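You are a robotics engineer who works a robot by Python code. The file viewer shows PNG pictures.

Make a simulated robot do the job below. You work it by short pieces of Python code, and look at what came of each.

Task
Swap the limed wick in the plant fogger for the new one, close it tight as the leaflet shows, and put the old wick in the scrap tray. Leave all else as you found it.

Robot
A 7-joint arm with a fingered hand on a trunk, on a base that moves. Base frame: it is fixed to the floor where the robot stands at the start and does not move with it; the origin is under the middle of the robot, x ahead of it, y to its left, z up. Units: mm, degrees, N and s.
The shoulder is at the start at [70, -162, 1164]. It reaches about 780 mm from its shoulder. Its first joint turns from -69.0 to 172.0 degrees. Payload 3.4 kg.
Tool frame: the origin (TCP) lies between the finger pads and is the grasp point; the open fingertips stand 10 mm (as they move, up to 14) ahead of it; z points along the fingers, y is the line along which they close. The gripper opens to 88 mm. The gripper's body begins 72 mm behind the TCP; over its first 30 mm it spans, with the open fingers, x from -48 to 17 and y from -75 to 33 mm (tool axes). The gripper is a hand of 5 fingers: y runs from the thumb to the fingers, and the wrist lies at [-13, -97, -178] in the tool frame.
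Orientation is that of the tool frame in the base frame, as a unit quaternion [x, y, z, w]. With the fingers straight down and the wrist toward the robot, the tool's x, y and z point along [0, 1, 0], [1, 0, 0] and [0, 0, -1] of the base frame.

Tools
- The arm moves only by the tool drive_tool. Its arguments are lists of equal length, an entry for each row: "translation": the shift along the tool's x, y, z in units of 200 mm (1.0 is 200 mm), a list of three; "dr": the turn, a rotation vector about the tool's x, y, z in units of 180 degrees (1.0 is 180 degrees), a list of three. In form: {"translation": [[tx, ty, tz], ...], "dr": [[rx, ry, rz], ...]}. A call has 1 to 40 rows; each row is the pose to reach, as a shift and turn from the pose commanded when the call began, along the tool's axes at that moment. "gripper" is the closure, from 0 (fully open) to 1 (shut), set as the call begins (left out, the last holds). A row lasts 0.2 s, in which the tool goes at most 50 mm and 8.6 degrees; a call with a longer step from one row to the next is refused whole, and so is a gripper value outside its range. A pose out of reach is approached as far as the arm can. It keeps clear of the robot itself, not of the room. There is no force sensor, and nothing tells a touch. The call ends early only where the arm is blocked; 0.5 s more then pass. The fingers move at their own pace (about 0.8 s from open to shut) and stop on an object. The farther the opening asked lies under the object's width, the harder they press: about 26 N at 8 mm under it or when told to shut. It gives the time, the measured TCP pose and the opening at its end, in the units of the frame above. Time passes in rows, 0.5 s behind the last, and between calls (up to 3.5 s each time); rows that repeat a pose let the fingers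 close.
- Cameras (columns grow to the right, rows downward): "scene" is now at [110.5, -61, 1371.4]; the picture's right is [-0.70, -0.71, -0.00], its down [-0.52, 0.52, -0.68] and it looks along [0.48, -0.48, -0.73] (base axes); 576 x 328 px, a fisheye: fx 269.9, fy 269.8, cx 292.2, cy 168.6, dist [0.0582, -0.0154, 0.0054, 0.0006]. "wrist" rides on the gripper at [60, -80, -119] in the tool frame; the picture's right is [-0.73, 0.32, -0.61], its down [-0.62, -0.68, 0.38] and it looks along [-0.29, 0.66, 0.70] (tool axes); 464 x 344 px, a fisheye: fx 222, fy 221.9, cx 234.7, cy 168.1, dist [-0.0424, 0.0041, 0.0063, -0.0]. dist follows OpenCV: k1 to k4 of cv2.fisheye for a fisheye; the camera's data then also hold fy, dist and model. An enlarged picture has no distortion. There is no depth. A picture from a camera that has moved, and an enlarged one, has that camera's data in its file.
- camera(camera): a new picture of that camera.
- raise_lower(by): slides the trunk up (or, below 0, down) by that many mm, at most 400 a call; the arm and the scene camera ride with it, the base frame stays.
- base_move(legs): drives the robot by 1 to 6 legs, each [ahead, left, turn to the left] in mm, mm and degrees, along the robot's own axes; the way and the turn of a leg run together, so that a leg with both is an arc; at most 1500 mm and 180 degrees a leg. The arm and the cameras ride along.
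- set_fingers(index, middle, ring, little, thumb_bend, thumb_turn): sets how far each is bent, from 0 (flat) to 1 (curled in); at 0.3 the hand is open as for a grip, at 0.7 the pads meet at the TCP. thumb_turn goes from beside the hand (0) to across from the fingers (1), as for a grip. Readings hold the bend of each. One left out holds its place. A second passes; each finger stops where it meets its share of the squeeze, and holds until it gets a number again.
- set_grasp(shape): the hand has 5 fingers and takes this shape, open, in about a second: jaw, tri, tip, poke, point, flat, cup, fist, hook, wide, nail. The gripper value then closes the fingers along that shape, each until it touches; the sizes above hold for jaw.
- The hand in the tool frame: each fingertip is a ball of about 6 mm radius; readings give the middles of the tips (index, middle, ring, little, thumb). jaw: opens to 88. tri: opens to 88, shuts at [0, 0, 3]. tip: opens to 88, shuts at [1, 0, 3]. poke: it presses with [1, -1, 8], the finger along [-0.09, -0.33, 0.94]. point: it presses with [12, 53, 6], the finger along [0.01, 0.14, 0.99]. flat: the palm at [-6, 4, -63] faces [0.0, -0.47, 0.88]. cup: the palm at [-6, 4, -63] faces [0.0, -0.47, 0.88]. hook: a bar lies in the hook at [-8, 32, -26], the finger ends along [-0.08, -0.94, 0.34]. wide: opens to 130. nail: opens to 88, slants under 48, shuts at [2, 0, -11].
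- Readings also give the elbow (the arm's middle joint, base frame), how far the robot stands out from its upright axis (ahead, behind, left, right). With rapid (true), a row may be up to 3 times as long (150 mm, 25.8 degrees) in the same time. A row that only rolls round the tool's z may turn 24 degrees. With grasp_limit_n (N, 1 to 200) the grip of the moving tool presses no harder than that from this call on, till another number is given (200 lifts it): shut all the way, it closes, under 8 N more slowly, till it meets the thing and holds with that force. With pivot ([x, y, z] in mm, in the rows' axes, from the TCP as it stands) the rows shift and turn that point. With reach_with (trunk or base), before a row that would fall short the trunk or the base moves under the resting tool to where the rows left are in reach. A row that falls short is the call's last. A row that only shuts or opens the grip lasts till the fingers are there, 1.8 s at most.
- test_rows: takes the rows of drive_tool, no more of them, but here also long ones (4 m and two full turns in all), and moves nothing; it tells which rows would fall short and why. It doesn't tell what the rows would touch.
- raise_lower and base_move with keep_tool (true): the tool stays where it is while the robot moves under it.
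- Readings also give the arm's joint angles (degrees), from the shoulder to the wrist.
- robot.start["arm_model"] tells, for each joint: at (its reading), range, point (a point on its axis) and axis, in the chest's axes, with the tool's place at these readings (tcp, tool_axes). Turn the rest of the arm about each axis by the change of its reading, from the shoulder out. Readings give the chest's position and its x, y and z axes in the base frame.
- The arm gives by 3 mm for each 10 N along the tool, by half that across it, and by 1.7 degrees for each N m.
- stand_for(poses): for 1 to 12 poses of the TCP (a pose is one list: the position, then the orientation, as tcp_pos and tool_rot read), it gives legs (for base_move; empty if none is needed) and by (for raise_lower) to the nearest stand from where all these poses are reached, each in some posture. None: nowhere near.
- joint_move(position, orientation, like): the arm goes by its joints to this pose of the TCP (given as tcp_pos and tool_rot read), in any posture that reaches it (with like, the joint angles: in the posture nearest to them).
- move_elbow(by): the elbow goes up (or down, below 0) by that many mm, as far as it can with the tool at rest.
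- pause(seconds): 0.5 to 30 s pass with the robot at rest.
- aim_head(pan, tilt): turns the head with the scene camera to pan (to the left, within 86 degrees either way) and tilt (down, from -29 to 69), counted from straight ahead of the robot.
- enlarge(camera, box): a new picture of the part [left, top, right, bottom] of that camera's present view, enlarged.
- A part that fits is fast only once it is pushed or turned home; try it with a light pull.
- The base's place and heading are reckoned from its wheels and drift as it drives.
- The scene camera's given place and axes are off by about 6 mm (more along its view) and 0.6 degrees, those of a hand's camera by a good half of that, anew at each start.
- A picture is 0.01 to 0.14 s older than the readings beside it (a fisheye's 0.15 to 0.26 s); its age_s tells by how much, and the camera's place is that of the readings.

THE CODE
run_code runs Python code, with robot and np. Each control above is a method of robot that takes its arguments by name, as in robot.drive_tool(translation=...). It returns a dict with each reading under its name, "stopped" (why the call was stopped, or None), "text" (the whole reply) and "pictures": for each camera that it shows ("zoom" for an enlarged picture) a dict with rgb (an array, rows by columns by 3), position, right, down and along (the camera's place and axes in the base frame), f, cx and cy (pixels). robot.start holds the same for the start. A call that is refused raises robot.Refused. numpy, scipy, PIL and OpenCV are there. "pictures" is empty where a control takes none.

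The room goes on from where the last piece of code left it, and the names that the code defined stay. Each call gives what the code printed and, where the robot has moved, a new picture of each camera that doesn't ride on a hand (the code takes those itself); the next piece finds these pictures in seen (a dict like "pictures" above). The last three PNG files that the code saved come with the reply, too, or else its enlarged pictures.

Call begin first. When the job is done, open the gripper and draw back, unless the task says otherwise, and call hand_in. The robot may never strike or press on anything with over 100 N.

Request:
begin()

```text
The code runs in /workdir/runs/start0.
time_s: 0.0
tcp_pos: [538.7, -105.7, 1147.8]
tool_rot: [0.707, 0.707, 0.001, 0.0]
width: 87.3
shape: jaw
bend: [0.3, 0.3, 0.3, 0.3, 0.3, 0.97]
fingertips: [[4.6, 50.2, 1.9], [-9.7, 49.6, 2.9], [-23.6, 50.7, -0.5], [-36.4, 49.0, -16.6], [-0.3, -49.7, 0.6]]
joint angles: [117.1, 38.9, -94.8, 101.4, -99.9, 80.8, -116.4]
elbow: [300.8, -333.3, 1278.9]
trunk travel left (down, up): [-650.0, 290.0]
robot x, y, heading: [1.1, 1.4, -0.0]
stands out: [602.0, 261.0, 261.0, 400.0]
chest position: [0.2, -2.0, 1163.2]
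chest axes: [[1.0, 0.0, -0.0009], [0.0, 1.0, 0.0016], [0.0009, -0.0016, 1.0]]
head pan, tilt: [-44.8, 47.1]
at 0 s; pictures: scene
```

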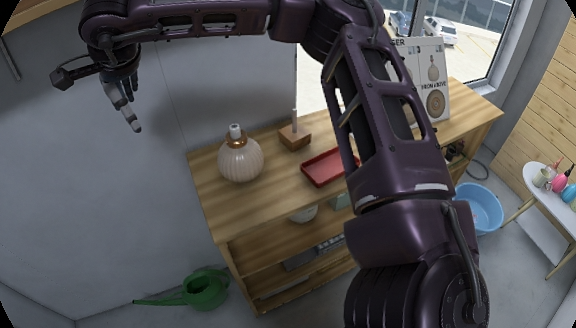

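```python
from PIL import Image
import json
def show(d):
    for k,v in d.items():
        if k not in ('pictures','text'): print(k, v)
show(robot.start)
print({k:(v if k!='rgb' else v.shape) for k,v in robot.start['pictures']['scene'].items()})
r=robot.enlarge(camera='scene',box=[190,90,370,200])
print(r['text'])
Image.fromarray(r['pictures']['zoom']['rgb']).save('a.png')
r=robot.enlarge(camera='scene',box=[370,20,490,140])
Image.fromarray(r['pictures']['zoom']['rgb']).save('b.png')
r=robot.camera(camera='wrist')
print(r['text'])
Image.fromarray(r['pictures']['wrist']['rgb']).save('c.png')
```

```text
stopped None
time_s 0.0
tcp_pos [538.7, -105.7, 1147.8]
tool_rot [0.707, 0.707, 0.001, 0.0]
width 87.3
shape jaw
bend [0.3, 0.3, 0.3, 0.3, 0.3, 0.97]
fingertips [[4.6, 50.2, 1.9], [-9.7, 49.6, 2.9], [-23.6, 50.7, -0.5], [-36.4, 49.0, -16.6], [-0.3, -49.7, 0.6]]
joint angles [117.1, 38.9, -94.8, 101.4, -99.9, 80.8, -116.4]
elbow [300.8, -333.3, 1278.9]
trunk travel left (down, up) [-650.0, 290.0]
robot x, y, heading [1.1, 1.4, -0.0]
stands out [602.0, 261.0, 261.0, 400.0]
chest position [0.2, -2.0, 1163.2]
chest axes [[1.0, 0.0, -0.0009], [0.0, 1.0, 0.0016], [0.0009, -0.0016, 1.0]]
head pan, tilt [-44.8, 47.1]
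arm_model {'at': [117.09, 38.95, -94.79, 101.42, -99.86, 80.82, -116.42], 'range': [[-66.0, 170.0], [-23.0, 147.0], [-147.0, 147.0], [2.0, 144.0], [-164.0, 164.0], [-81.0, 81.0], [-172.0, 172.0]], 'point': [[69.0, -93.3, 0.2], [69.0, -159.8, 0.3], [133.1, -218.1, 33.3], [299.8, -331.8, 116.2], [359.8, -271.1, 138.7], [439.1, -114.1, 162.7], [472.3, -114.2, 118.8]], 'axis': [[0.0, -1.0, 0.0016], [0.4562, -0.0014, -0.8899], [0.6921, -0.628, 0.3558], [-0.4078, 0.0664, 0.9106], [0.4467, 0.8843, 0.1356], [-0.7147, 0.4439, -0.5405], [0.6025, -0.0016, -0.7981]], 'slides': [False, False, False, False, False, False, False], 'tcp': [536.2, -101.8, -15.0], 'tool_axes': [[0.0, 1.0, -0.002], [1.0, 0.0, 0.0009], [0.0009, -0.002, -1.0]]}
{'position': array([ 110.5,  -61. , 1371.4]), 'right': array([-7.043e-01, -7.099e-01, -5.000e-04]), 'down': array([-0.5205,  0.5169, -0.6796]), 'along': array([ 0.4827, -0.4784, -0.7335]), 'f': 269.9, 'cx': 292.2, 'cy': 168.6, 'fy': 269.8, 'dist': array([ 0.0582, -0.0154,  0.0054,  0.0006]), 'model': 'fisheye', 'age_s': 0.196, 'rgb': (328, 576, 3)}
3.02 times; it has an f, cx and cy of its own
taken
at 0 s; pictures: a.png, b.png, c.png
```

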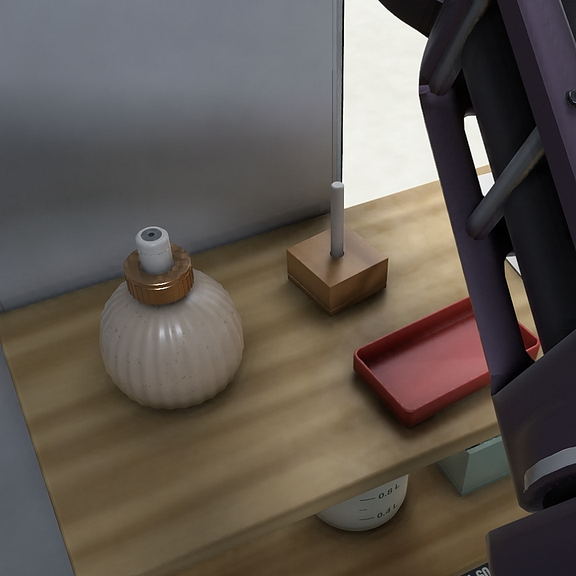

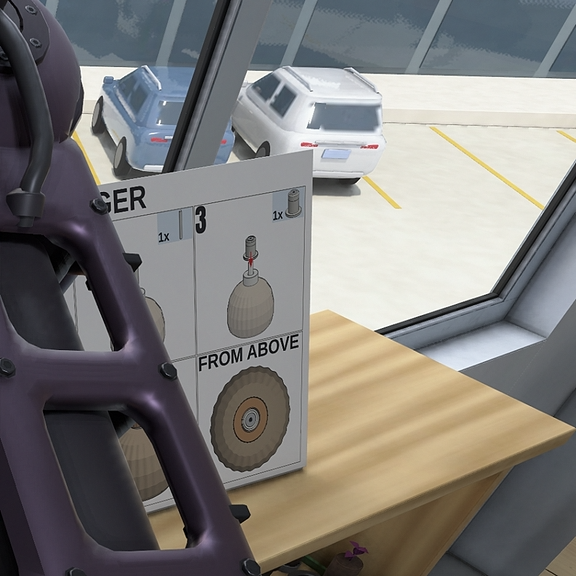

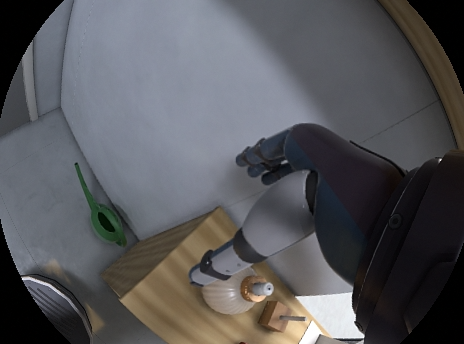

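```python
import cv2
from scipy.spatial.transform import Rotation as Rot
np.set_printoptions(precision=3,suppress=True)
def ray(p,u,v):
    x=(u-p['cx'])/p['f']; y=(v-p['cy'])/p.get('fy',p['f'])
    if p.get('model')=='fisheye':
        td=np.hypot(x,y); k=p['dist']; t=td
        for _ in range(20):
            t=td/(1+k[0]*t**2+k[1]*t**4+k[2]*t**6+k[3]*t**8)
        s=np.sin(t)/max(td,1e-9); c=np.array([x*s,y*s,np.cos(t)])
    else:
        c=np.array([x,y,1.]); c/=np.linalg.norm(c)
    d=c[0]*np.array(p['right'])+c[1]*np.array(p['down'])+c[2]*np.array(p['along'])
    return np.array(p['position'],float), d/np.linalg.norm(d)
def proj(p,X):
    v=np.array(X,float)-p['position']; c=np.array([v@p['right'],v@p['down'],v@p['along']])
    if p.get('model')=='fisheye':
        r=np.hypot(c[0],c[1]); t=np.arctan2(r,c[2]); k=p['dist']
        td=t*(1+k[0]*t**2+k[1]*t**4+k[2]*t**6+k[3]*t**8)
        x,y=c[0]/r*td,c[1]/r*td
    else: x,y=c[0]/c[2],c[1]/c[2]
    return np.array([p['cx']+p['f']*x,p['cy']+p.get('fy',p['f'])*y])
def onz(p,u,v,z):
    o,d=ray(p,u,v); return o+d*(z-o[2])/d[2]
def tri(*rs):
    A=np.zeros((3,3));b=np.zeros(3)
    for o,d in rs:
        M=np.eye(3)-np.outer(d,d);A+=M;b+=M@o
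    X=np.linalg.solve(A,b)
    return X,[round(float(np.linalg.norm(np.cross(X-o,d))),1) for o,d in rs]
S0=robot.start['pictures']['scene']; W0=r['pictures']['wrist']
print({k:v for k,v in W0.items() if k!='rgb'})
print('fogger top',tri(ray(S0,234,126),ray(W0,269,290)))
print('wick top',tri(ray(S0,295,110),ray(W0,305,319)))
print('back left corner',tri(ray(S0,186,153),ray(W0,220,206)))
print('front left corner',tri(ray(S0,214,243),ray(W0,119,298)))
```

```text
{'position': array([ 458.6,  -45.6, 1266. ]), 'right': array([ 0.325, -0.728,  0.604]), 'down': array([-0.682, -0.623, -0.384]), 'along': array([ 0.655, -0.287, -0.699]), 'f': 222.0, 'cx': 234.7, 'cy': 168.1, 'fy': 221.9, 'dist': array([-0.042,  0.004,  0.006, -0.   ]), 'model': 'fisheye', 'age_s': 0.235}
fogger top (array([ 551.501, -309.604,  991.411]), [1.5, 1.5])
wick top (array([ 534.246, -491.981,  952.851]), [0.9, 0.9])
back left corner (array([ 734.236, -230.126,  834.848]), [0.6, 0.6])
front left corner (array([ 428.846, -127.831,  829.658]), [0.4, 0.4])
at 0 s; pictures: none, as the robot has not moved
```

```python
for n,(u,v) in dict(bl=(186,153),fl=(214,243),fr=(504,113),br=(452,77),tray1=(301,168),tray2=(319,188),leafR=(450,121),blk=(294,152)).items():
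    print(n,onz(S0,u,v,832))
```

```text
bl [ 737.115 -230.447  832.   ]
fl [ 427.38 -127.1   832.  ]
fr [   45.501 -1309.351   832.   ]
br [  347.546 -1405.411   832.   ]
tray1 [ 450.119 -431.432  832.   ]
tray2 [ 368.885 -413.787  832.   ]
leafR [  222.821 -1000.476   832.   ]
blk [ 508.283 -462.619  832.   ]
at 0 s; pictures: none, as the robot has not moved
```

```python
ims=[]
for pan,tilt in [(-86,55),(0,60),(70,55),(-20,20)]:
    r=robot.aim_head(pan=pan,tilt=tilt)
    ims.append(r['pictures']['scene']['rgb'])
Image.fromarray(np.vstack([np.hstack(ims[:2]),np.hstack(ims[2:])])).save('a.png')
print(r['text'])
```

```text
Traceback (most recent call last):
  File "code4", line 4, in <module>
    ims.append(r['pictures']['scene']['rgb'])
               ~~~~~~~~~~~~~^^^^^^^^^
KeyError: 'scene'
at 1 s; pictures: scene
```

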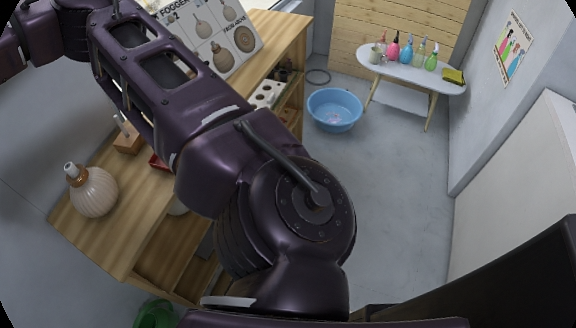

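```python
def cam(c='scene'):
    return robot.camera(camera=c)['pictures'][c]
def zoom(c,box,name=None):
    p=robot.enlarge(camera=c,box=[int(round(b)) for b in box])['pictures']['zoom']
    if name: Image.fromarray(p['rgb']).save(name)
    return p
def sv(p,name,s=1):
    im=Image.fromarray(p['rgb'] if isinstance(p,dict) else p)
    if s!=1: im=im.resize((int(im.width*s),int(im.height*s)),Image.LANCZOS)
    im.save(name)
zoom('scene',[150,0,270,90],'b.png')
ims=[]
for pan,tilt in [(0,60),(70,55),(-20,20),(-55,40)]:
    r=robot.aim_head(pan=pan,tilt=tilt)
    ims.append(cam()['rgb'])
Image.fromarray(np.vstack([np.hstack(ims[:2]),np.hstack(ims[2:])])).save('a.png')
print(r['text'])
```

```text
time_s: 8.8
tcp_pos: [538.6, -105.9, 1147.6]
tool_rot: [0.707, 0.707, 0.0, -0.001]
width: 87.3
shape: jaw
bend: [0.3, 0.3, 0.3, 0.3, 0.3, 0.97]
fingertips: [[4.6, 50.2, 1.9], [-9.7, 49.6, 2.9], [-23.6, 50.7, -0.5], [-36.4, 49.0, -16.6], [-0.3, -49.7, 0.6]]
joint angles: [117.1, 39.0, -94.8, 101.4, -99.8, 80.8, -116.4]
elbow: [300.8, -333.3, 1278.9]
trunk travel left (down, up): [-650.0, 290.0]
robot x, y, heading: [1.1, 1.4, -0.0]
stands out: [602.0, 261.0, 261.0, 400.0]
chest position: [0.2, -2.0, 1163.2]
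chest axes: [[1.0, 0.0, -0.0009], [0.0, 1.0, 0.0016], [0.0009, -0.0016, 1.0]]
head pan, tilt: [-54.9, 40.0]
at 9 s; pictures: scene, b.png, a.png
```

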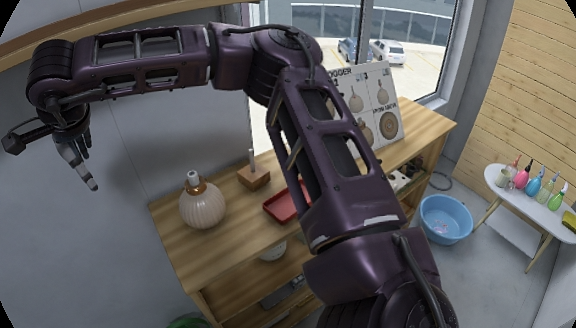

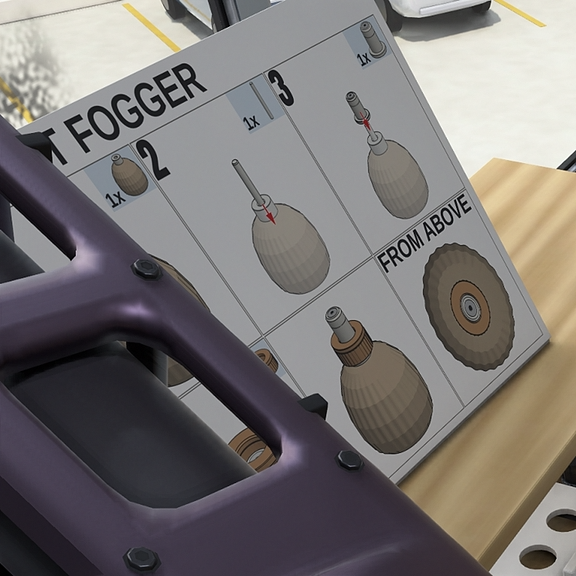

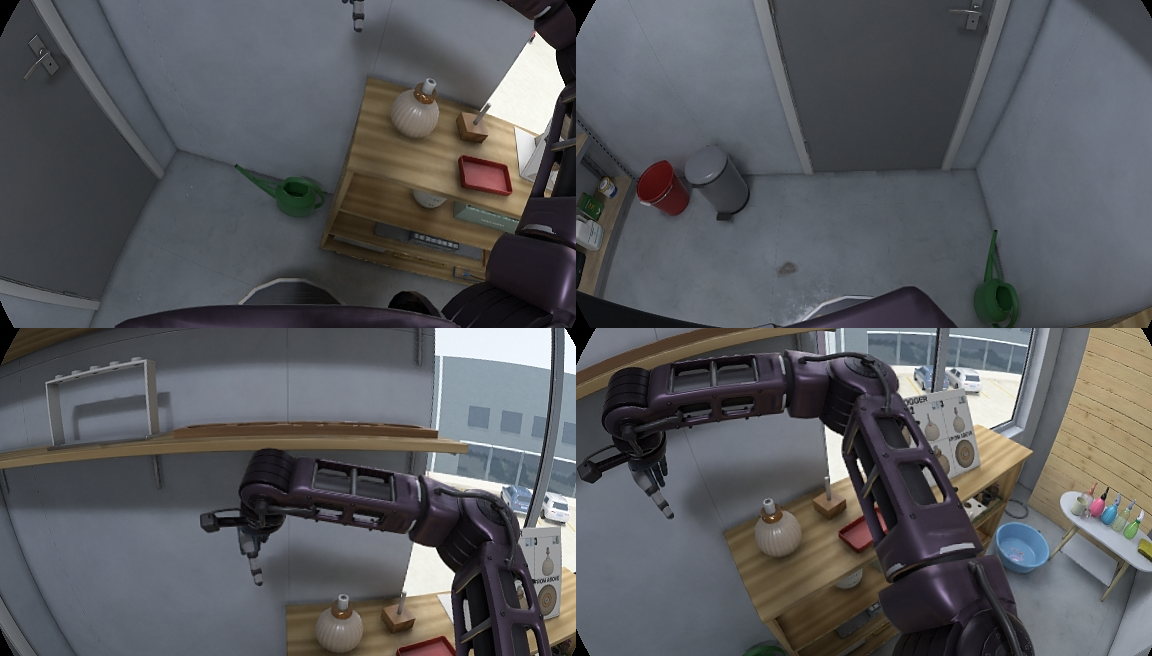

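```python
r=robot.move_elbow(by=-130)
print(r['text'])
S=cam(); sv(S,'a.png',2)
```

```text
time_s: 9.2
tcp_pos: [538.6, -105.9, 1147.6]
tool_rot: [0.707, 0.707, 0.0, -0.001]
width: 87.3
shape: jaw
bend: [0.3, 0.3, 0.3, 0.3, 0.3, 0.97]
fingertips: [[4.6, 50.2, 1.9], [-9.7, 49.6, 2.9], [-23.6, 50.7, -0.5], [-36.4, 49.0, -16.6], [-0.3, -49.7, 0.6]]
joint angles: [117.1, 39.0, -94.8, 101.4, -99.8, 80.8, -116.4]
elbow: [300.8, -333.3, 1278.9]
out of reach, approached as far as the arm can: row 1
trunk travel left (down, up): [-650.0, 290.0]
robot x, y, heading: [1.1, 1.4, -0.0]
stands out: [602.0, 261.0, 261.0, 400.0]
chest position: [0.2, -2.0, 1163.2]
chest axes: [[1.0, 0.0, -0.0009], [0.0, 1.0, 0.0016], [0.0009, -0.0016, 1.0]]
head pan, tilt: [-54.9, 40.0]
at 9 s; pictures: scene, a.png
```

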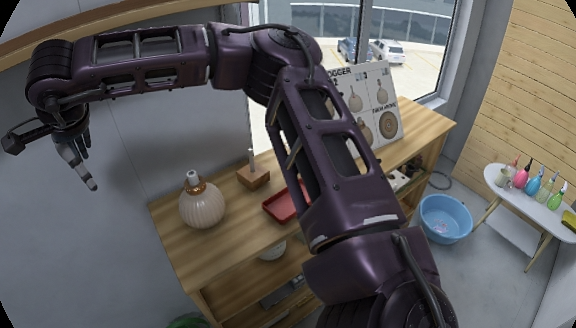

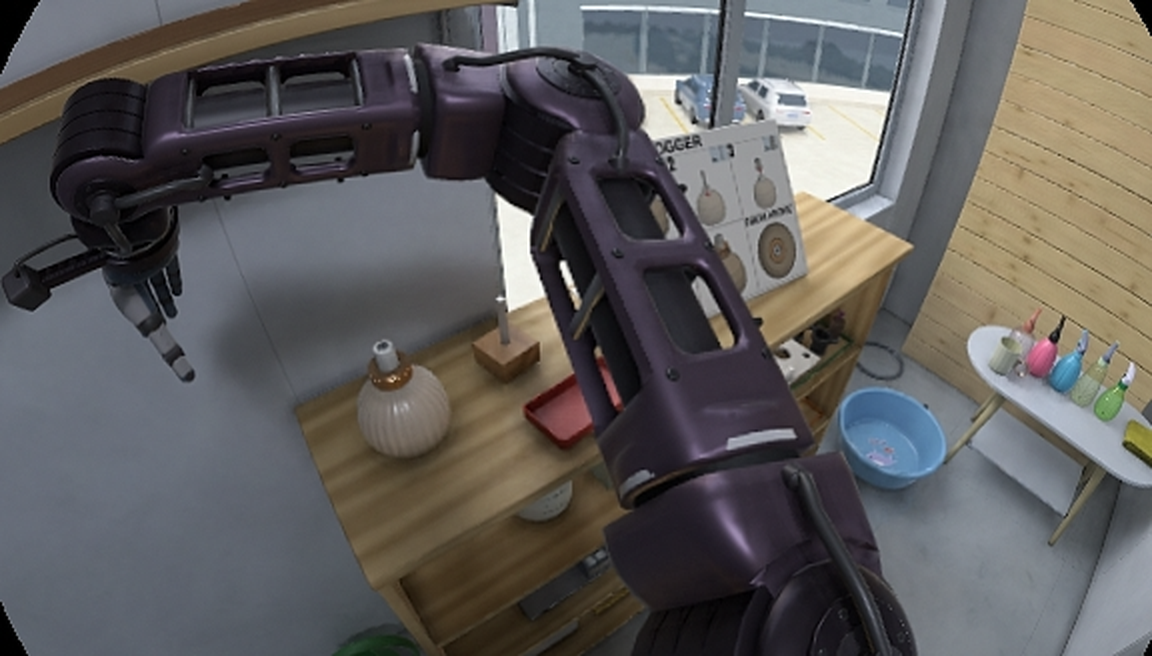

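```python
AM=robot.start['arm_model']
st={'r':r}
def upd(r):
    st['r']=r; return r
def pose(r=None):
    r=r or st['r']; return np.array(r['tcp_pos'],float), Rot.from_quat(r['tool_rot'])
def sync():
    st['cp'],st['cR']=pose()
sync()
def brief(r=None):
    r=r or st['r']
    p,R=pose(r); M=R.as_matrix()
    print('t',r['time_s'],'tcp',p,'x',M[:,0],'y',M[:,1],'z',M[:,2],'w',r['width'],'q',r['joint angles'],'stopped',r['stopped'])
    for l in r['text'].split('\n'):
        if any(s in l for s in ('out of reach','block','short','bump')): print('  !!',l)
def fk(q,full=False):
    Rm=np.eye(3); t=np.zeros(3); pts=[]
    for i in range(7):
        a=np.array(AM['axis'][i]); a=a/np.linalg.norm(a); p=np.array(AM['point'][i])
        pts.append(Rm@p+t)
        Ri=Rot.from_rotvec(a*np.radians(q[i]-AM['at'][i])).as_matrix()
        t=t+Rm@(p-Ri@p); Rm=Rm@Ri
    T=Rm@np.array(AM['tcp'])+t; A=Rm@np.array(AM['tool_axes']).T
    return (T,A,pts) if full else (T,A)
print(fk(st['r']['joint angles'],True))
N=np.array([0.952,-0.307,0]);N/=np.linalg.norm(N);L=np.array([-N[1],N[0],0]);Z=np.array([0,0,1.])
robot.aim_head(pan=-20,tilt=20); S1=cam(); sv(S1,'a.png',2)
W=cam('wrist'); sv(W,'b.png',2)
print(S1['position'])
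```

```text
(array([ 536.188, -102.074,  -14.978]), array([[ 0.001,  1.   ,  0.   ],
       [ 1.   , -0.001, -0.001],
       [-0.001,  0.   , -1.   ]]), [array([ 69. , -93.3,   0.2]), array([  69. , -159.8,    0.3]), array([ 133.049, -218.163,   33.288]), array([ 299.648, -332.026,  116.167]), array([ 359.716, -271.404,  138.698]), array([ 439.195, -114.506,  162.771]), array([ 472.365, -114.584,  118.849])])
[ 144.   -35.8 1415.3]
at 11 s; pictures: scene, a.png, b.png
```

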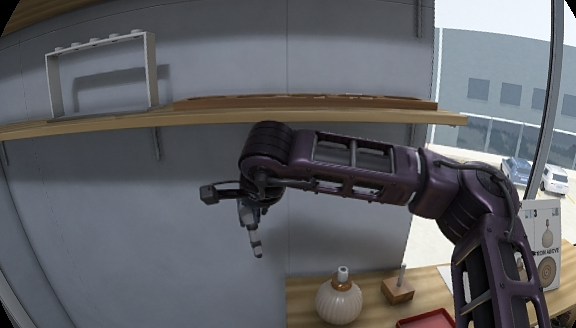

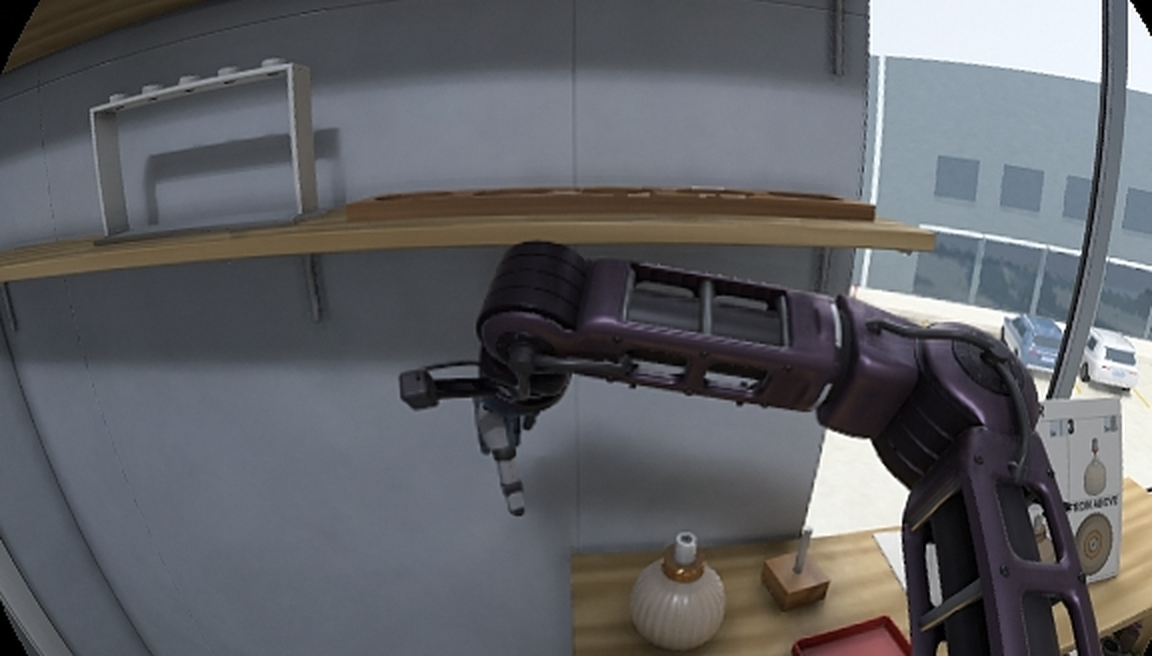

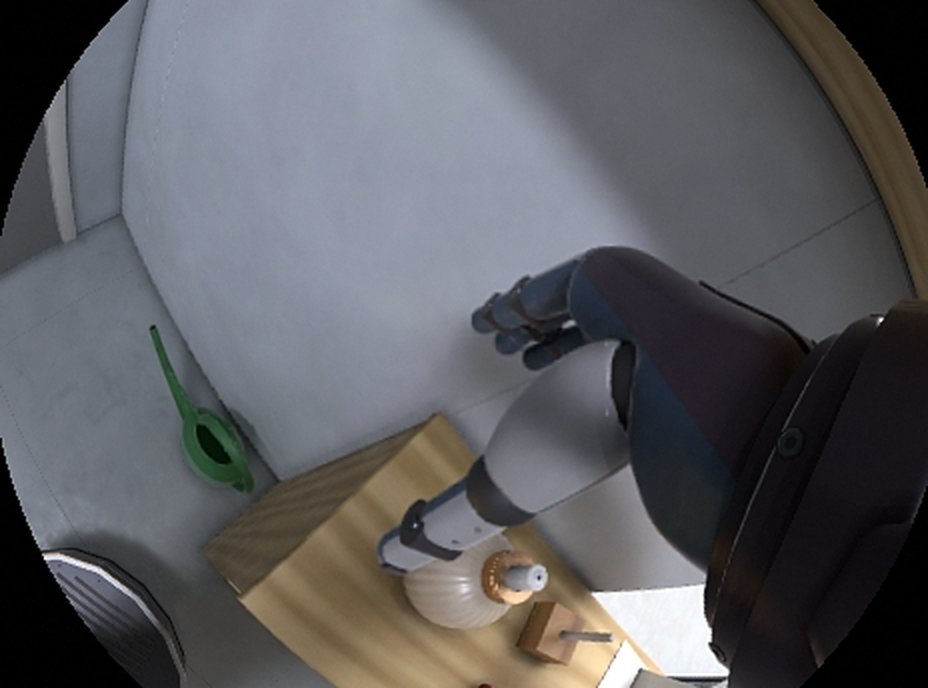

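```python
def rows_to(wps,step=25,astep=6,start=None):
    p0,R0=start or (st['cp'],st['cR'])
    T=[];D=[];pa,Ra=p0,R0
    for pb,Rb in wps:
        pb=np.array(pb,float)
        rv=(Ra.inv()*Rb).as_rotvec()
        n=max(1,int(np.ceil(max(np.linalg.norm(pb-pa)/step,np.degrees(np.linalg.norm(rv))/astep)-1e-6)))
        for i in range(1,n+1):
            s=i/n; p=pa+(pb-pa)*s; R=Ra*Rot.from_rotvec(rv*s)
            T.append((R0.inv().apply(p-p0)/200).tolist()); D.append(((R0.inv()*R).as_rotvec()/np.pi).tolist())
        pa,Ra=pb,Rb
    return T,D
def path(wps,step=25,astep=6,hold=0,quiet=False,**kw):
    T,D=rows_to(wps,step,astep)
    T+= [T[-1]]*hold; D+=[D[-1]]*hold
    p0,R0=st['cp'],st['cR']
    P=[(p0+R0.apply(np.array(t)*200),R0*Rot.from_rotvec(np.array(d)*np.pi)) for t,d in zip(T,D)]
    for k in range(0,len(P),40):
        p0,R0=st['cp'],st['cR']; ch=P[k:k+40]
        r=robot.drive_tool(translation=[(R0.inv().apply(p-p0)/200).tolist() for p,R in ch],dr=[((R0.inv()*R).as_rotvec()/np.pi).tolist() for p,R in ch],**kw)
        upd(r); st['cp'],st['cR']=ch[-1]
        if r['stopped'] or 'out of reach' in r['text']:
            sync(); print('STOP',r['stopped']); break
    if not quiet: brief()
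    return r
def goto(p=None,R=None,**kw):
    return path([(st['cp'] if p is None else p, st['cR'] if R is None else R)],**kw)
def rel(d,**kw): return goto(st['cp']+np.array(d,float),**kw)
def nl(n,l,z): return N*n+L*l+Z*z
def tonl(p): return np.array([p@N,p@L,p[2]])
def down(yaw):
    # tool y along heading yaw (deg, base frame), z down
    y=np.array([np.cos(np.radians(yaw)),np.sin(np.radians(yaw)),0]); z=-Z
    return Rot.from_matrix(np.column_stack([np.cross(y,z),y,z]))
r=goto([470,-105,1090])
r=upd(robot.raise_lower(by=150,keep_tool=True)); sync(); print(r['text'])
robot.aim_head(pan=-55,tilt=40); S=cam(); sv(S,'a.png',2)
```

```text
t 12.6 tcp [ 467.3 -103.9 1090.5] x [0.    1.    0.001] y [ 1.     0.    -0.001] z [-0.001  0.001 -1.   ] w 87.5 q [127.7, 43.4, -112.3, 123.9, -102.1, 71.7, -97.7] stopped None
time_s: 15.3
tcp_pos: [466.8, -103.9, 1089.9]
tool_rot: [0.707, 0.707, 0.0, -0.001]
width: 87.5
shape: jaw
bend: [0.3, 0.3, 0.3, 0.3, 0.3, 0.97]
fingertips: [[4.6, 50.2, 1.9], [-9.7, 49.6, 2.9], [-23.6, 50.7, -0.5], [-36.4, 49.0, -16.6], [-0.3, -49.7, 0.6]]
joint angles: [108.2, 41.1, -122.4, 127.5, -131.6, 66.6, -80.4]
elbow: [311.9, -347.5, 1374.7]
trunk travel left (down, up): [-800.0, 140.0]
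robot x, y, heading: [1.1, 1.4, -0.0]
stands out: [531.0, 261.0, 261.0, 421.0]
chest position: [0.9, -1.4, 1313.3]
chest axes: [[1.0, 0.0, -0.0008], [0.0, 1.0, 0.0015], [0.0008, -0.0015, 1.0]]
head pan, tilt: [-19.9, 20.0]
at 17 s; pictures: scene, a.png
```

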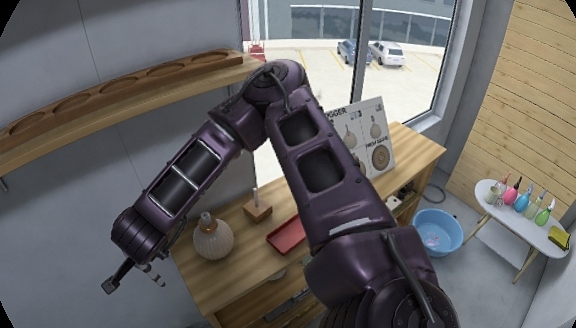

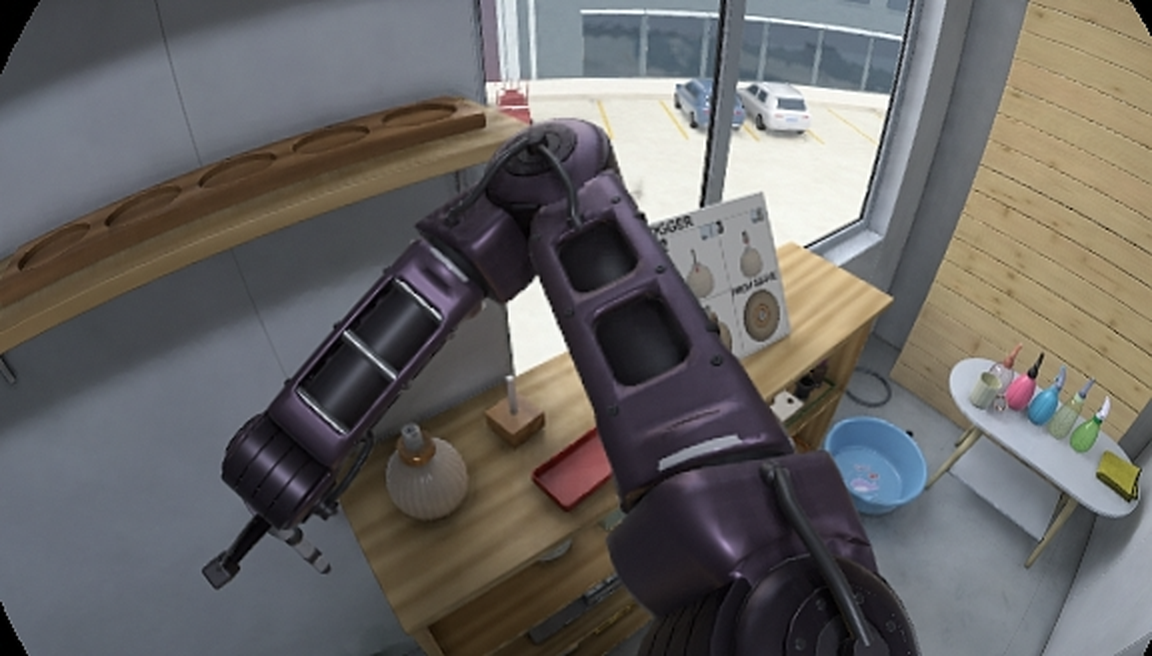

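```python
print('shelf front edge pts')
r=upd(robot.move_elbow(by=-140)); sync(); brief(); print(r['elbow'])
S=cam(); sv(S,'a.png',2)
```

```text
shelf front edge pts
t 18.1 tcp [ 467.3 -103.8 1090.9] x [0.    1.    0.001] y [ 1.     0.    -0.001] z [-0.001  0.001 -1.   ] w 87.5 q [94.7, 46.5, -99.8, 128.1, -128.6, 79.2, -92.6] stopped None
  !! out of reach, approached as far as the arm can: row 1
[302.7, -367.9, 1301.7]
at 18 s; pictures: scene, a.png
```

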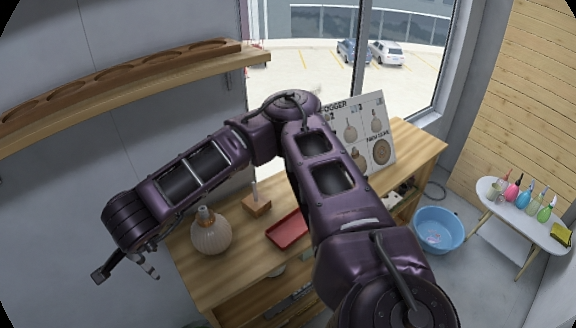

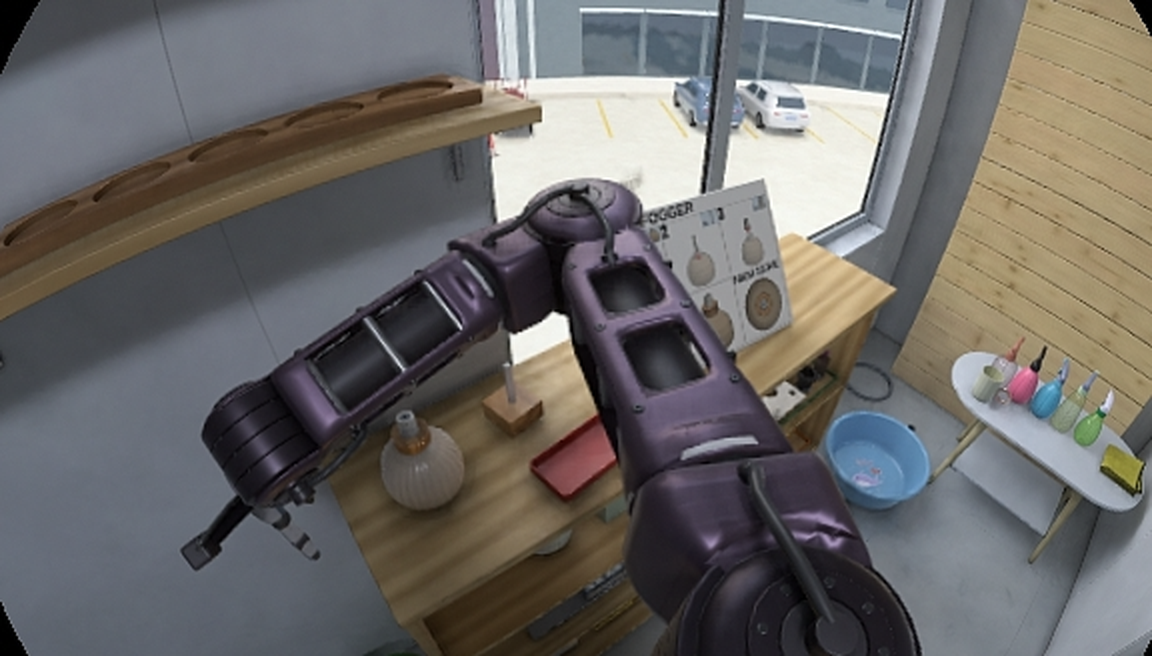

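```python
X,e=tri(ray(S,541/2,103/2),ray(S1,934/2,232/2)); print('shelf corner top',tonl(X),e)
X,e=tri(ray(S,541/2,121/2),ray(S1,934/2,249/2)); print('shelf corner bottom',tonl(X),e)
print(tonl(onz(S,764/2,179/2,1100)))
T,D=rows_to([(np.array([440,-330,1090.]),down(-50))])
print(robot.test_rows(translation=T,dr=D)['text'])
```

```text
shelf corner top [ 580.48  -332.908 1356.056] [1.4, 1.4]
shelf corner bottom [ 562.928 -321.368 1343.184] [1.0, 1.0]
[ 674.676 -900.375 1100.   ]
every row is in reach
fingertips at the last pose, as now bent (base frame): [[475.0, -364.0, 1088.0], [465.0, -374.0, 1087.0], [454.0, -383.0, 1090.0], [443.0, -390.0, 1106.0], [408.0, -292.0, 1089.0]]
at 18 s; pictures: scene
```

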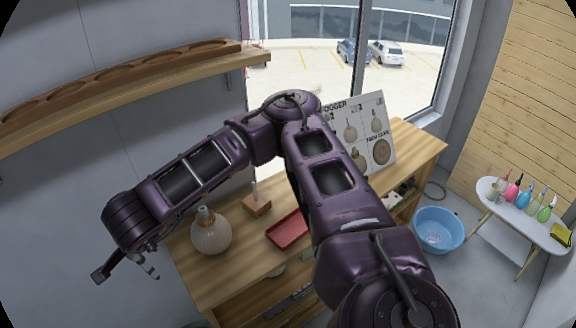

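```python
r=upd(robot.base_move(legs=[[0,0,-18]])); sync(); print(r['text'])
goto(nl(480,-300,1080),down(-70))
print(tonl(np.array(st['r']['elbow'])))
W=cam('wrist'); sv(W,'a.png',2)
```

```text
time_s: 19.6
tcp_pos: [412.1, -243.9, 1090.3]
tool_rot: [0.81, 0.587, 0.0, -0.001]
width: 87.5
shape: jaw
bend: [0.3, 0.3, 0.3, 0.3, 0.3, 0.97]
fingertips: [[4.6, 50.2, 1.9], [-9.7, 49.6, 2.9], [-23.6, 50.7, -0.5], [-36.4, 49.0, -16.6], [-0.3, -49.7, 0.6]]
joint angles: [94.8, 46.5, -99.8, 128.1, -128.6, 79.2, -92.6]
elbow: [170.3, -443.8, 1303.0]
trunk travel left (down, up): [-773.0, 167.0]
robot x, y, heading: [0.9, 3.0, -18.4]
stands out: [531.0, 261.0, 261.0, 433.0]
chest position: [1.0, -1.6, 1286.2]
chest axes: [[0.9499, -0.3126, -0.001], [0.3126, 0.9499, 0.0014], [0.0005, -0.0016, 1.0]]
head pan, tilt: [-55.0, 40.0]
t 21.7 tcp [ 363.5 -434.3 1079.1] x [0.941 0.337 0.002] y [ 0.337 -0.941  0.   ] z [ 0.002  0.    -1.   ] w 87.5 q [116.7, 56.8, -130.6, 117.1, -120.8, 81.7, -63.9] stopped None
[ 242.218 -412.256 1353.7  ]
at 22 s; pictures: scene, a.png
```

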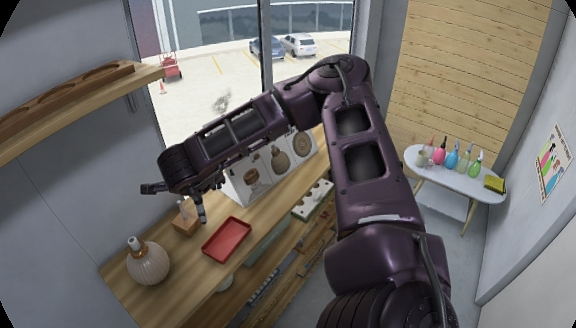

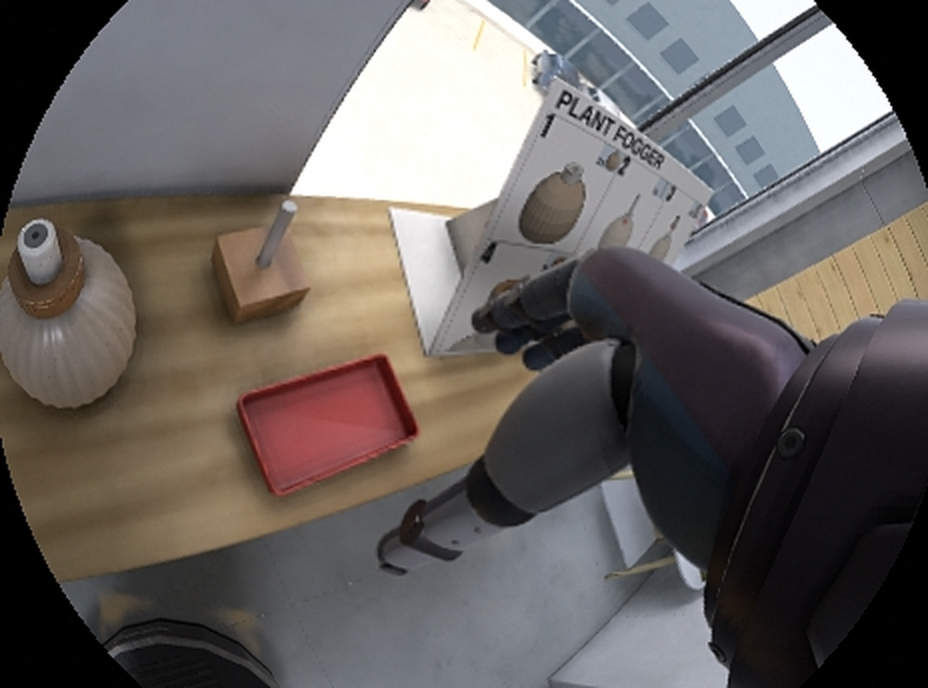

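```python
S=cam()
zoom('wrist',[225,35,345,155],'a.png')
zoom('scene',[225,145,295,215],'b.png')
zoom('scene',[115,225,185,295],'c.png')
```

```text
at 22 s; pictures: a.png, b.png, c.png
```

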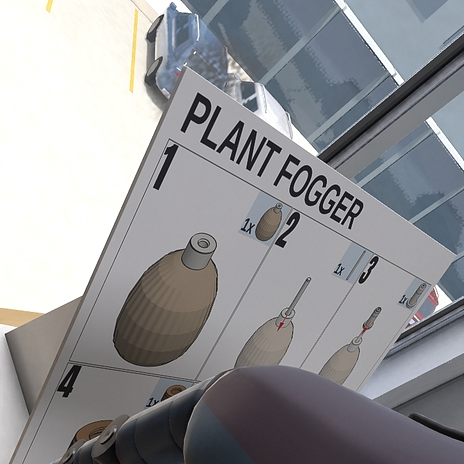

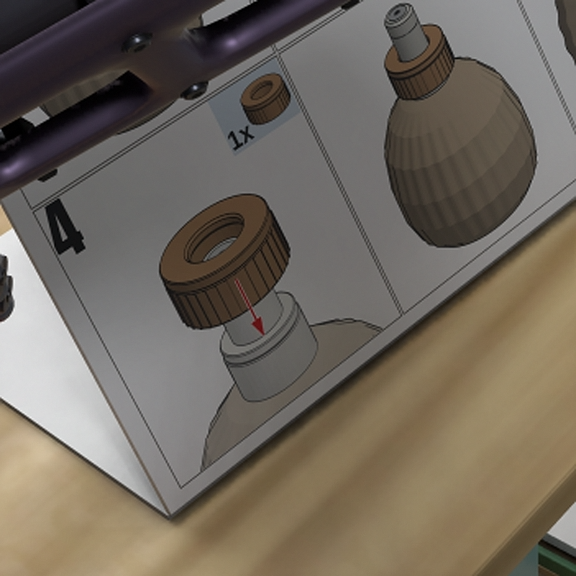

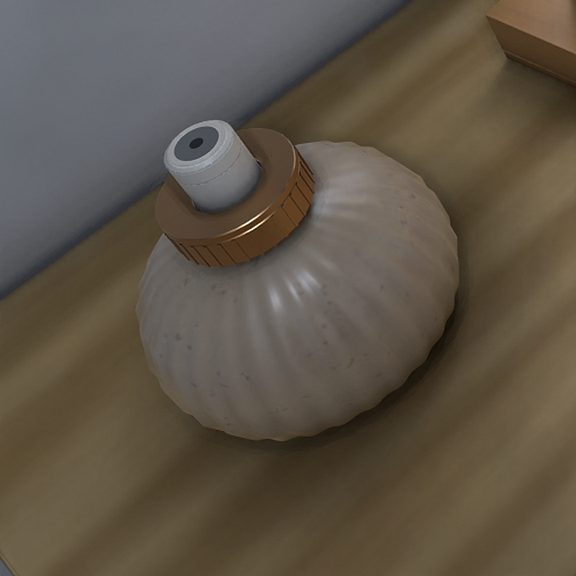

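```python
zoom('wrist',[295,75,355,135],'a.png')
zw=zoom('wrist',[100,90,170,170],'b.png')
zs=zoom('scene',[160,190,210,240],'c.png')
```

```text
at 22 s; pictures: a.png, b.png, c.png
```

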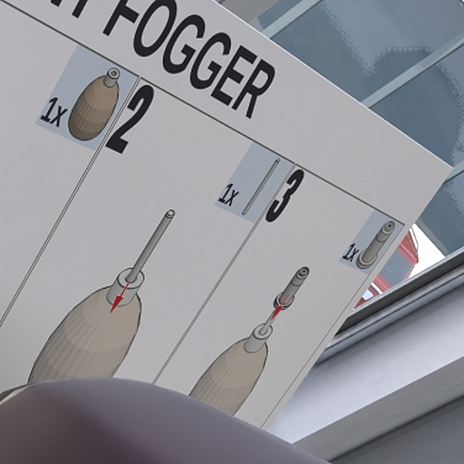

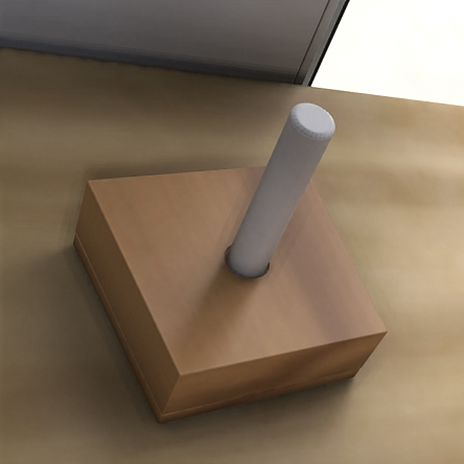

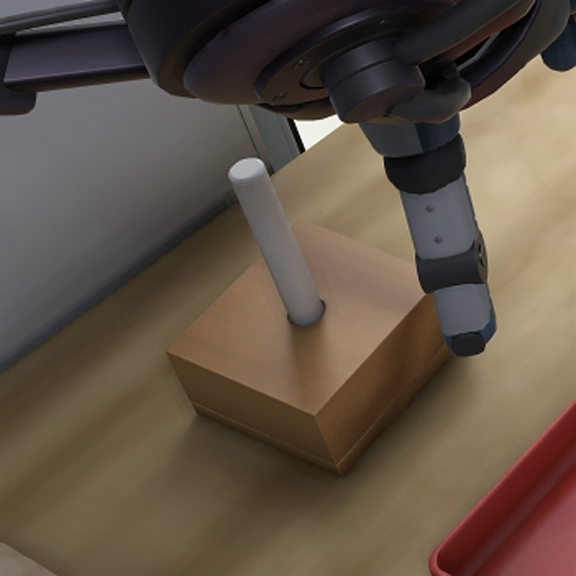

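```python
for n,a,b in [('wick top',(313,119),(246,169)),('hole',(247,260),(306,311)),('blk near top',(180,374),(316,414)),('blk near bot',(161,422),(340,477)),('blk left top',(89,180),(166,352))]:
    X,e=tri(ray(zw,*a),ray(zs,*b)); print(n,X,tonl(X),e)
zw2=zoom('wrist',[0,95,70,165],'a.png')
zs2=zoom('scene',[115,225,165,275],'b.png')
print({k:v for k,v in zw2.items() if k!='rgb'})
```

```text
wick top [ 497.803 -469.078 1003.304] [ 617.744 -293.655 1003.304] [10.1, 10.1]
hole [ 521.916 -494.469  894.717] [ 648.487 -310.42   894.717] [12.0, 12.0]
blk near top [ 506.988 -469.264  868.958] [ 626.543 -291.014  868.958] [11.0, 11.0]
blk near bot [ 507.702 -469.86   830.466] [ 627.405 -291.361  830.466] [12.0, 12.0]
blk left top [ 584.793 -486.598  855.868] [ 705.913 -283.632  855.868] [13.4, 13.4]
{'position': array([ 392.4, -340.5, 1198.3]), 'right': array([-0.576, -0.549,  0.605]), 'down': array([-0.816,  0.43 , -0.386]), 'along': array([-0.048, -0.716, -0.696]), 'f': 218.2, 'cx': 467.7, 'cy': 467.7, 'age_s': 0.252}
at 22 s; pictures: a.png, b.png
```

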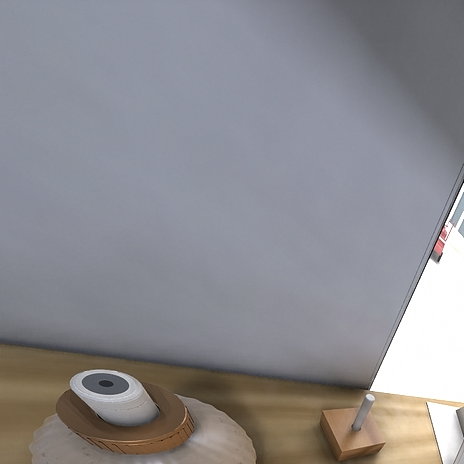

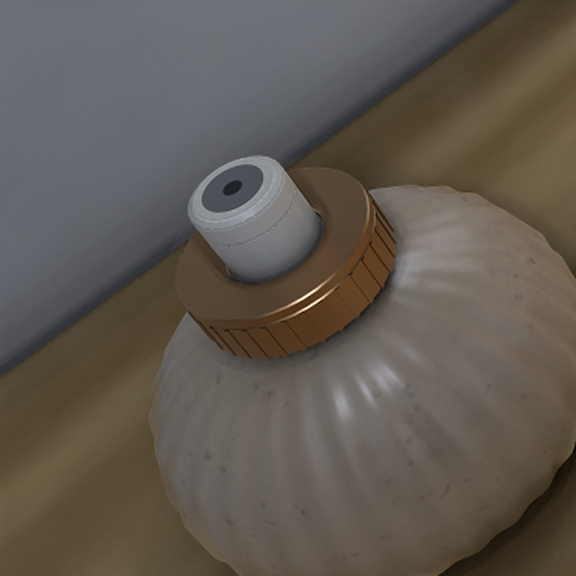

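```python
for p in (S,zs,W,zw): print({k:v for k,v in p.items() if k!='rgb'},p['rgb'].shape)
print(ray(zw,313,119),ray(W,288/2,205/2))
print(ray(zs,246,169), proj(S,[534,-492,953]), proj(zs,[534,-492,953]),proj(zw,[534,-492,953]))
X,e=tri(ray(zw2,105,383),ray(zs2,232,187)); print(X,tonl(X),e)
```

```text
{'position': array([  73.3, -105. , 1504.1]), 'right': array([-0.957, -0.289, -0.001]), 'down': array([-0.186,  0.617, -0.764]), 'along': array([ 0.221, -0.732, -0.645]), 'f': 269.9, 'cx': 292.2, 'cy': 168.6, 'fy': 269.8, 'dist': array([ 0.058, -0.015,  0.005,  0.001]), 'model': 'fisheye', 'age_s': 0.213} (328, 576, 3)
{'position': array([  73.3, -105. , 1504.1]), 'right': array([-0.957, -0.289, -0.001]), 'down': array([-0.186,  0.617, -0.764]), 'along': array([ 0.221, -0.732, -0.645]), 'f': 2148.7, 'cx': 1200.5, 'cy': -111.5, 'age_s': 0.213} (576, 576, 3)
{'position': array([ 392.4, -340.5, 1198.3]), 'right': array([-0.576, -0.549,  0.605]), 'down': array([-0.816,  0.43 , -0.386]), 'along': array([-0.048, -0.716, -0.696]), 'f': 222.0, 'cx': 234.7, 'cy': 168.1, 'fy': 221.9, 'dist': array([-0.042,  0.004,  0.006, -0.   ]), 'model': 'fisheye', 'age_s': 0.252} (344, 464, 3)
{'position': array([ 392.4, -340.5, 1198.3]), 'right': array([-0.576, -0.549,  0.605]), 'down': array([-0.816,  0.43 , -0.386]), 'along': array([-0.048, -0.716, -0.696]), 'f': 1029.2, 'cx': 773.6, 'cy': 451.3, 'age_s': 0.252} (464, 464, 3)
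(array([ 392.4, -340.5, 1198.3]), array([ 0.414, -0.533, -0.738])) (array([ 392.4, -340.5, 1198.3]), array([ 0.419, -0.531, -0.737]))
(array([  73.3, -105. , 1504.1]), array([ 0.565, -0.474, -0.675])) [178.759 201.968] [246.142 169.322] [218.869 126.306]
[ 605.843 -335.034  929.821] [ 679.43  -132.922  929.821] [1.2, 1.2]
at 22 s; pictures: none, as the robot has not moved
```

```python
r=upd(robot.pause(seconds=1.0)); brief()
zwb=zoom('wrist',[100,90,170,170],'a.png')
print({k:v for k,v in zwb.items() if k!='rgb'})
W=cam('wrist'); sv(W,'b.png',2)
```

```text
t 22.7 tcp [ 363.8 -434.5 1079.7] x [0.941 0.339 0.004] y [ 0.339 -0.941  0.003] z [ 0.004 -0.001 -1.   ] w 87.5 q [116.7, 56.7, -130.6, 117.2, -120.9, 81.7, -63.9] stopped None
{'position': array([ 393.2, -338.4, 1198.2]), 'right': array([-0.576, -0.548,  0.607]), 'down': array([-0.816,  0.428, -0.388]), 'along': array([-0.047, -0.718, -0.694]), 'f': 1029.2, 'cx': 773.6, 'cy': 451.3, 'age_s': 0.257}
at 23 s; pictures: scene, a.png, b.png
```

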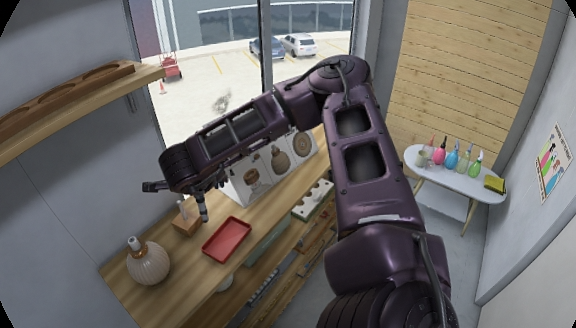

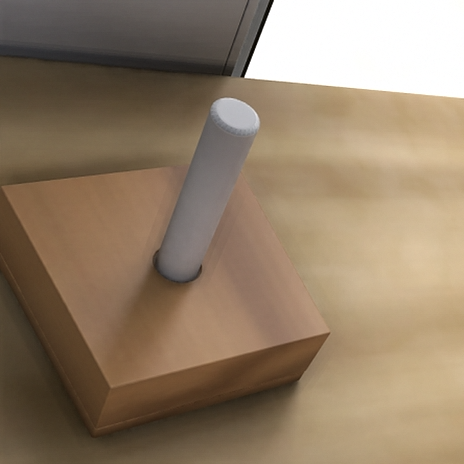

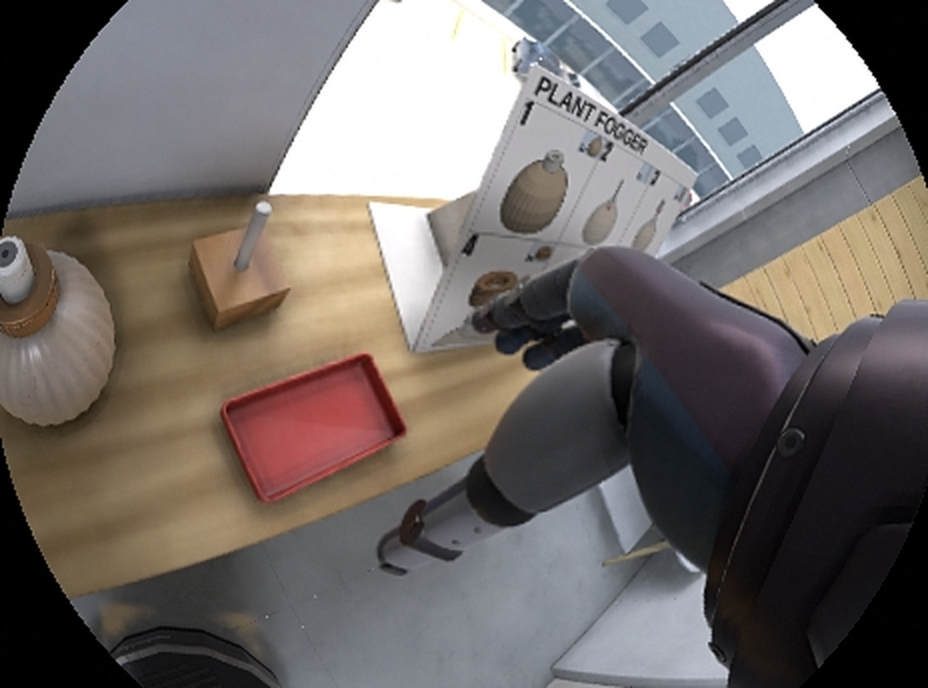

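```python
def settle(s=0.6):
    r=upd(robot.pause(seconds=s)); return r
def zoomat(c,X,half=20,name=None,P=None):
    P=P or cam(c); u,v=proj(P,X); H,Wd=P['rgb'].shape[:2]
    u=min(max(u,half),Wd-half); v=min(max(v,half),H-half)
    p=zoom(c,[u-half,v-half,u+half,v+half],name); p['tcp']=pose(); return p
def mont(ps,name,cols=3,size=None):
    ims=[p['rgb'] if isinstance(p,dict) else p for p in ps]
    if size: ims=[cv2.resize(i,(size,size),interpolation=cv2.INTER_AREA) for i in ims]
    h=max(i.shape[0] for i in ims); w=max(i.shape[1] for i in ims)
    rows=(len(ims)+cols-1)//cols; M=np.zeros((rows*h,cols*w,3),np.uint8)
    for k,i in enumerate(ims): M[(k//cols)*h:(k//cols)*h+i.shape[0],(k%cols)*w:(k%cols)*w+i.shape[1]]=i
    Image.fromarray(M).save(name)
F=np.array([551.5,-309.6,991.]); WK=np.array([534.2,-492,953.])
cal=[]
plan=[(-60,(70,40,70)),(-40,(40,90,60)),(-18,(50,0,60)),(10,(80,60,50)),(30,(30,70,60)),(-18,(0,120,60))]
for yaw,off in plan:
    R=down(yaw); p=F-R.apply(off)
    T,D=rows_to([(p,R)]); print(yaw,tonl(p),robot.test_rows(translation=T,dr=D)['text'].split('\n')[0])
```

```text
-60 [ 543.283 -150.48  1061.   ] every row is in reach
-40 [ 521.466 -128.549 1051.   ] every row is in reach
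-18 [ 619.793 -175.394 1051.   ] every row is in reach
10 [ 604.266 -224.164 1041.   ] would fall short: row 14 (row 14: joint 7 at its end (1 is at the shoulder); short by 3.0 mm and 2.0 degrees; another posture of the arm reaches the last pose; with reach_with the robot looks for a place from which the rows are in reach)
30 [ 595.2   -197.434 1051.   ] would fall short: row 15, 16, 17 (row 15: joint 7 at its end (1 is at the shoulder); short by 9.0 mm and 6.0 degrees; another posture of the arm reaches the last pose; with reach_with the robot looks for a place from which the rows are in reach)
-18 [ 499.904 -125.129 1051.   ] every row is in reach
at 23 s; pictures: scene
```

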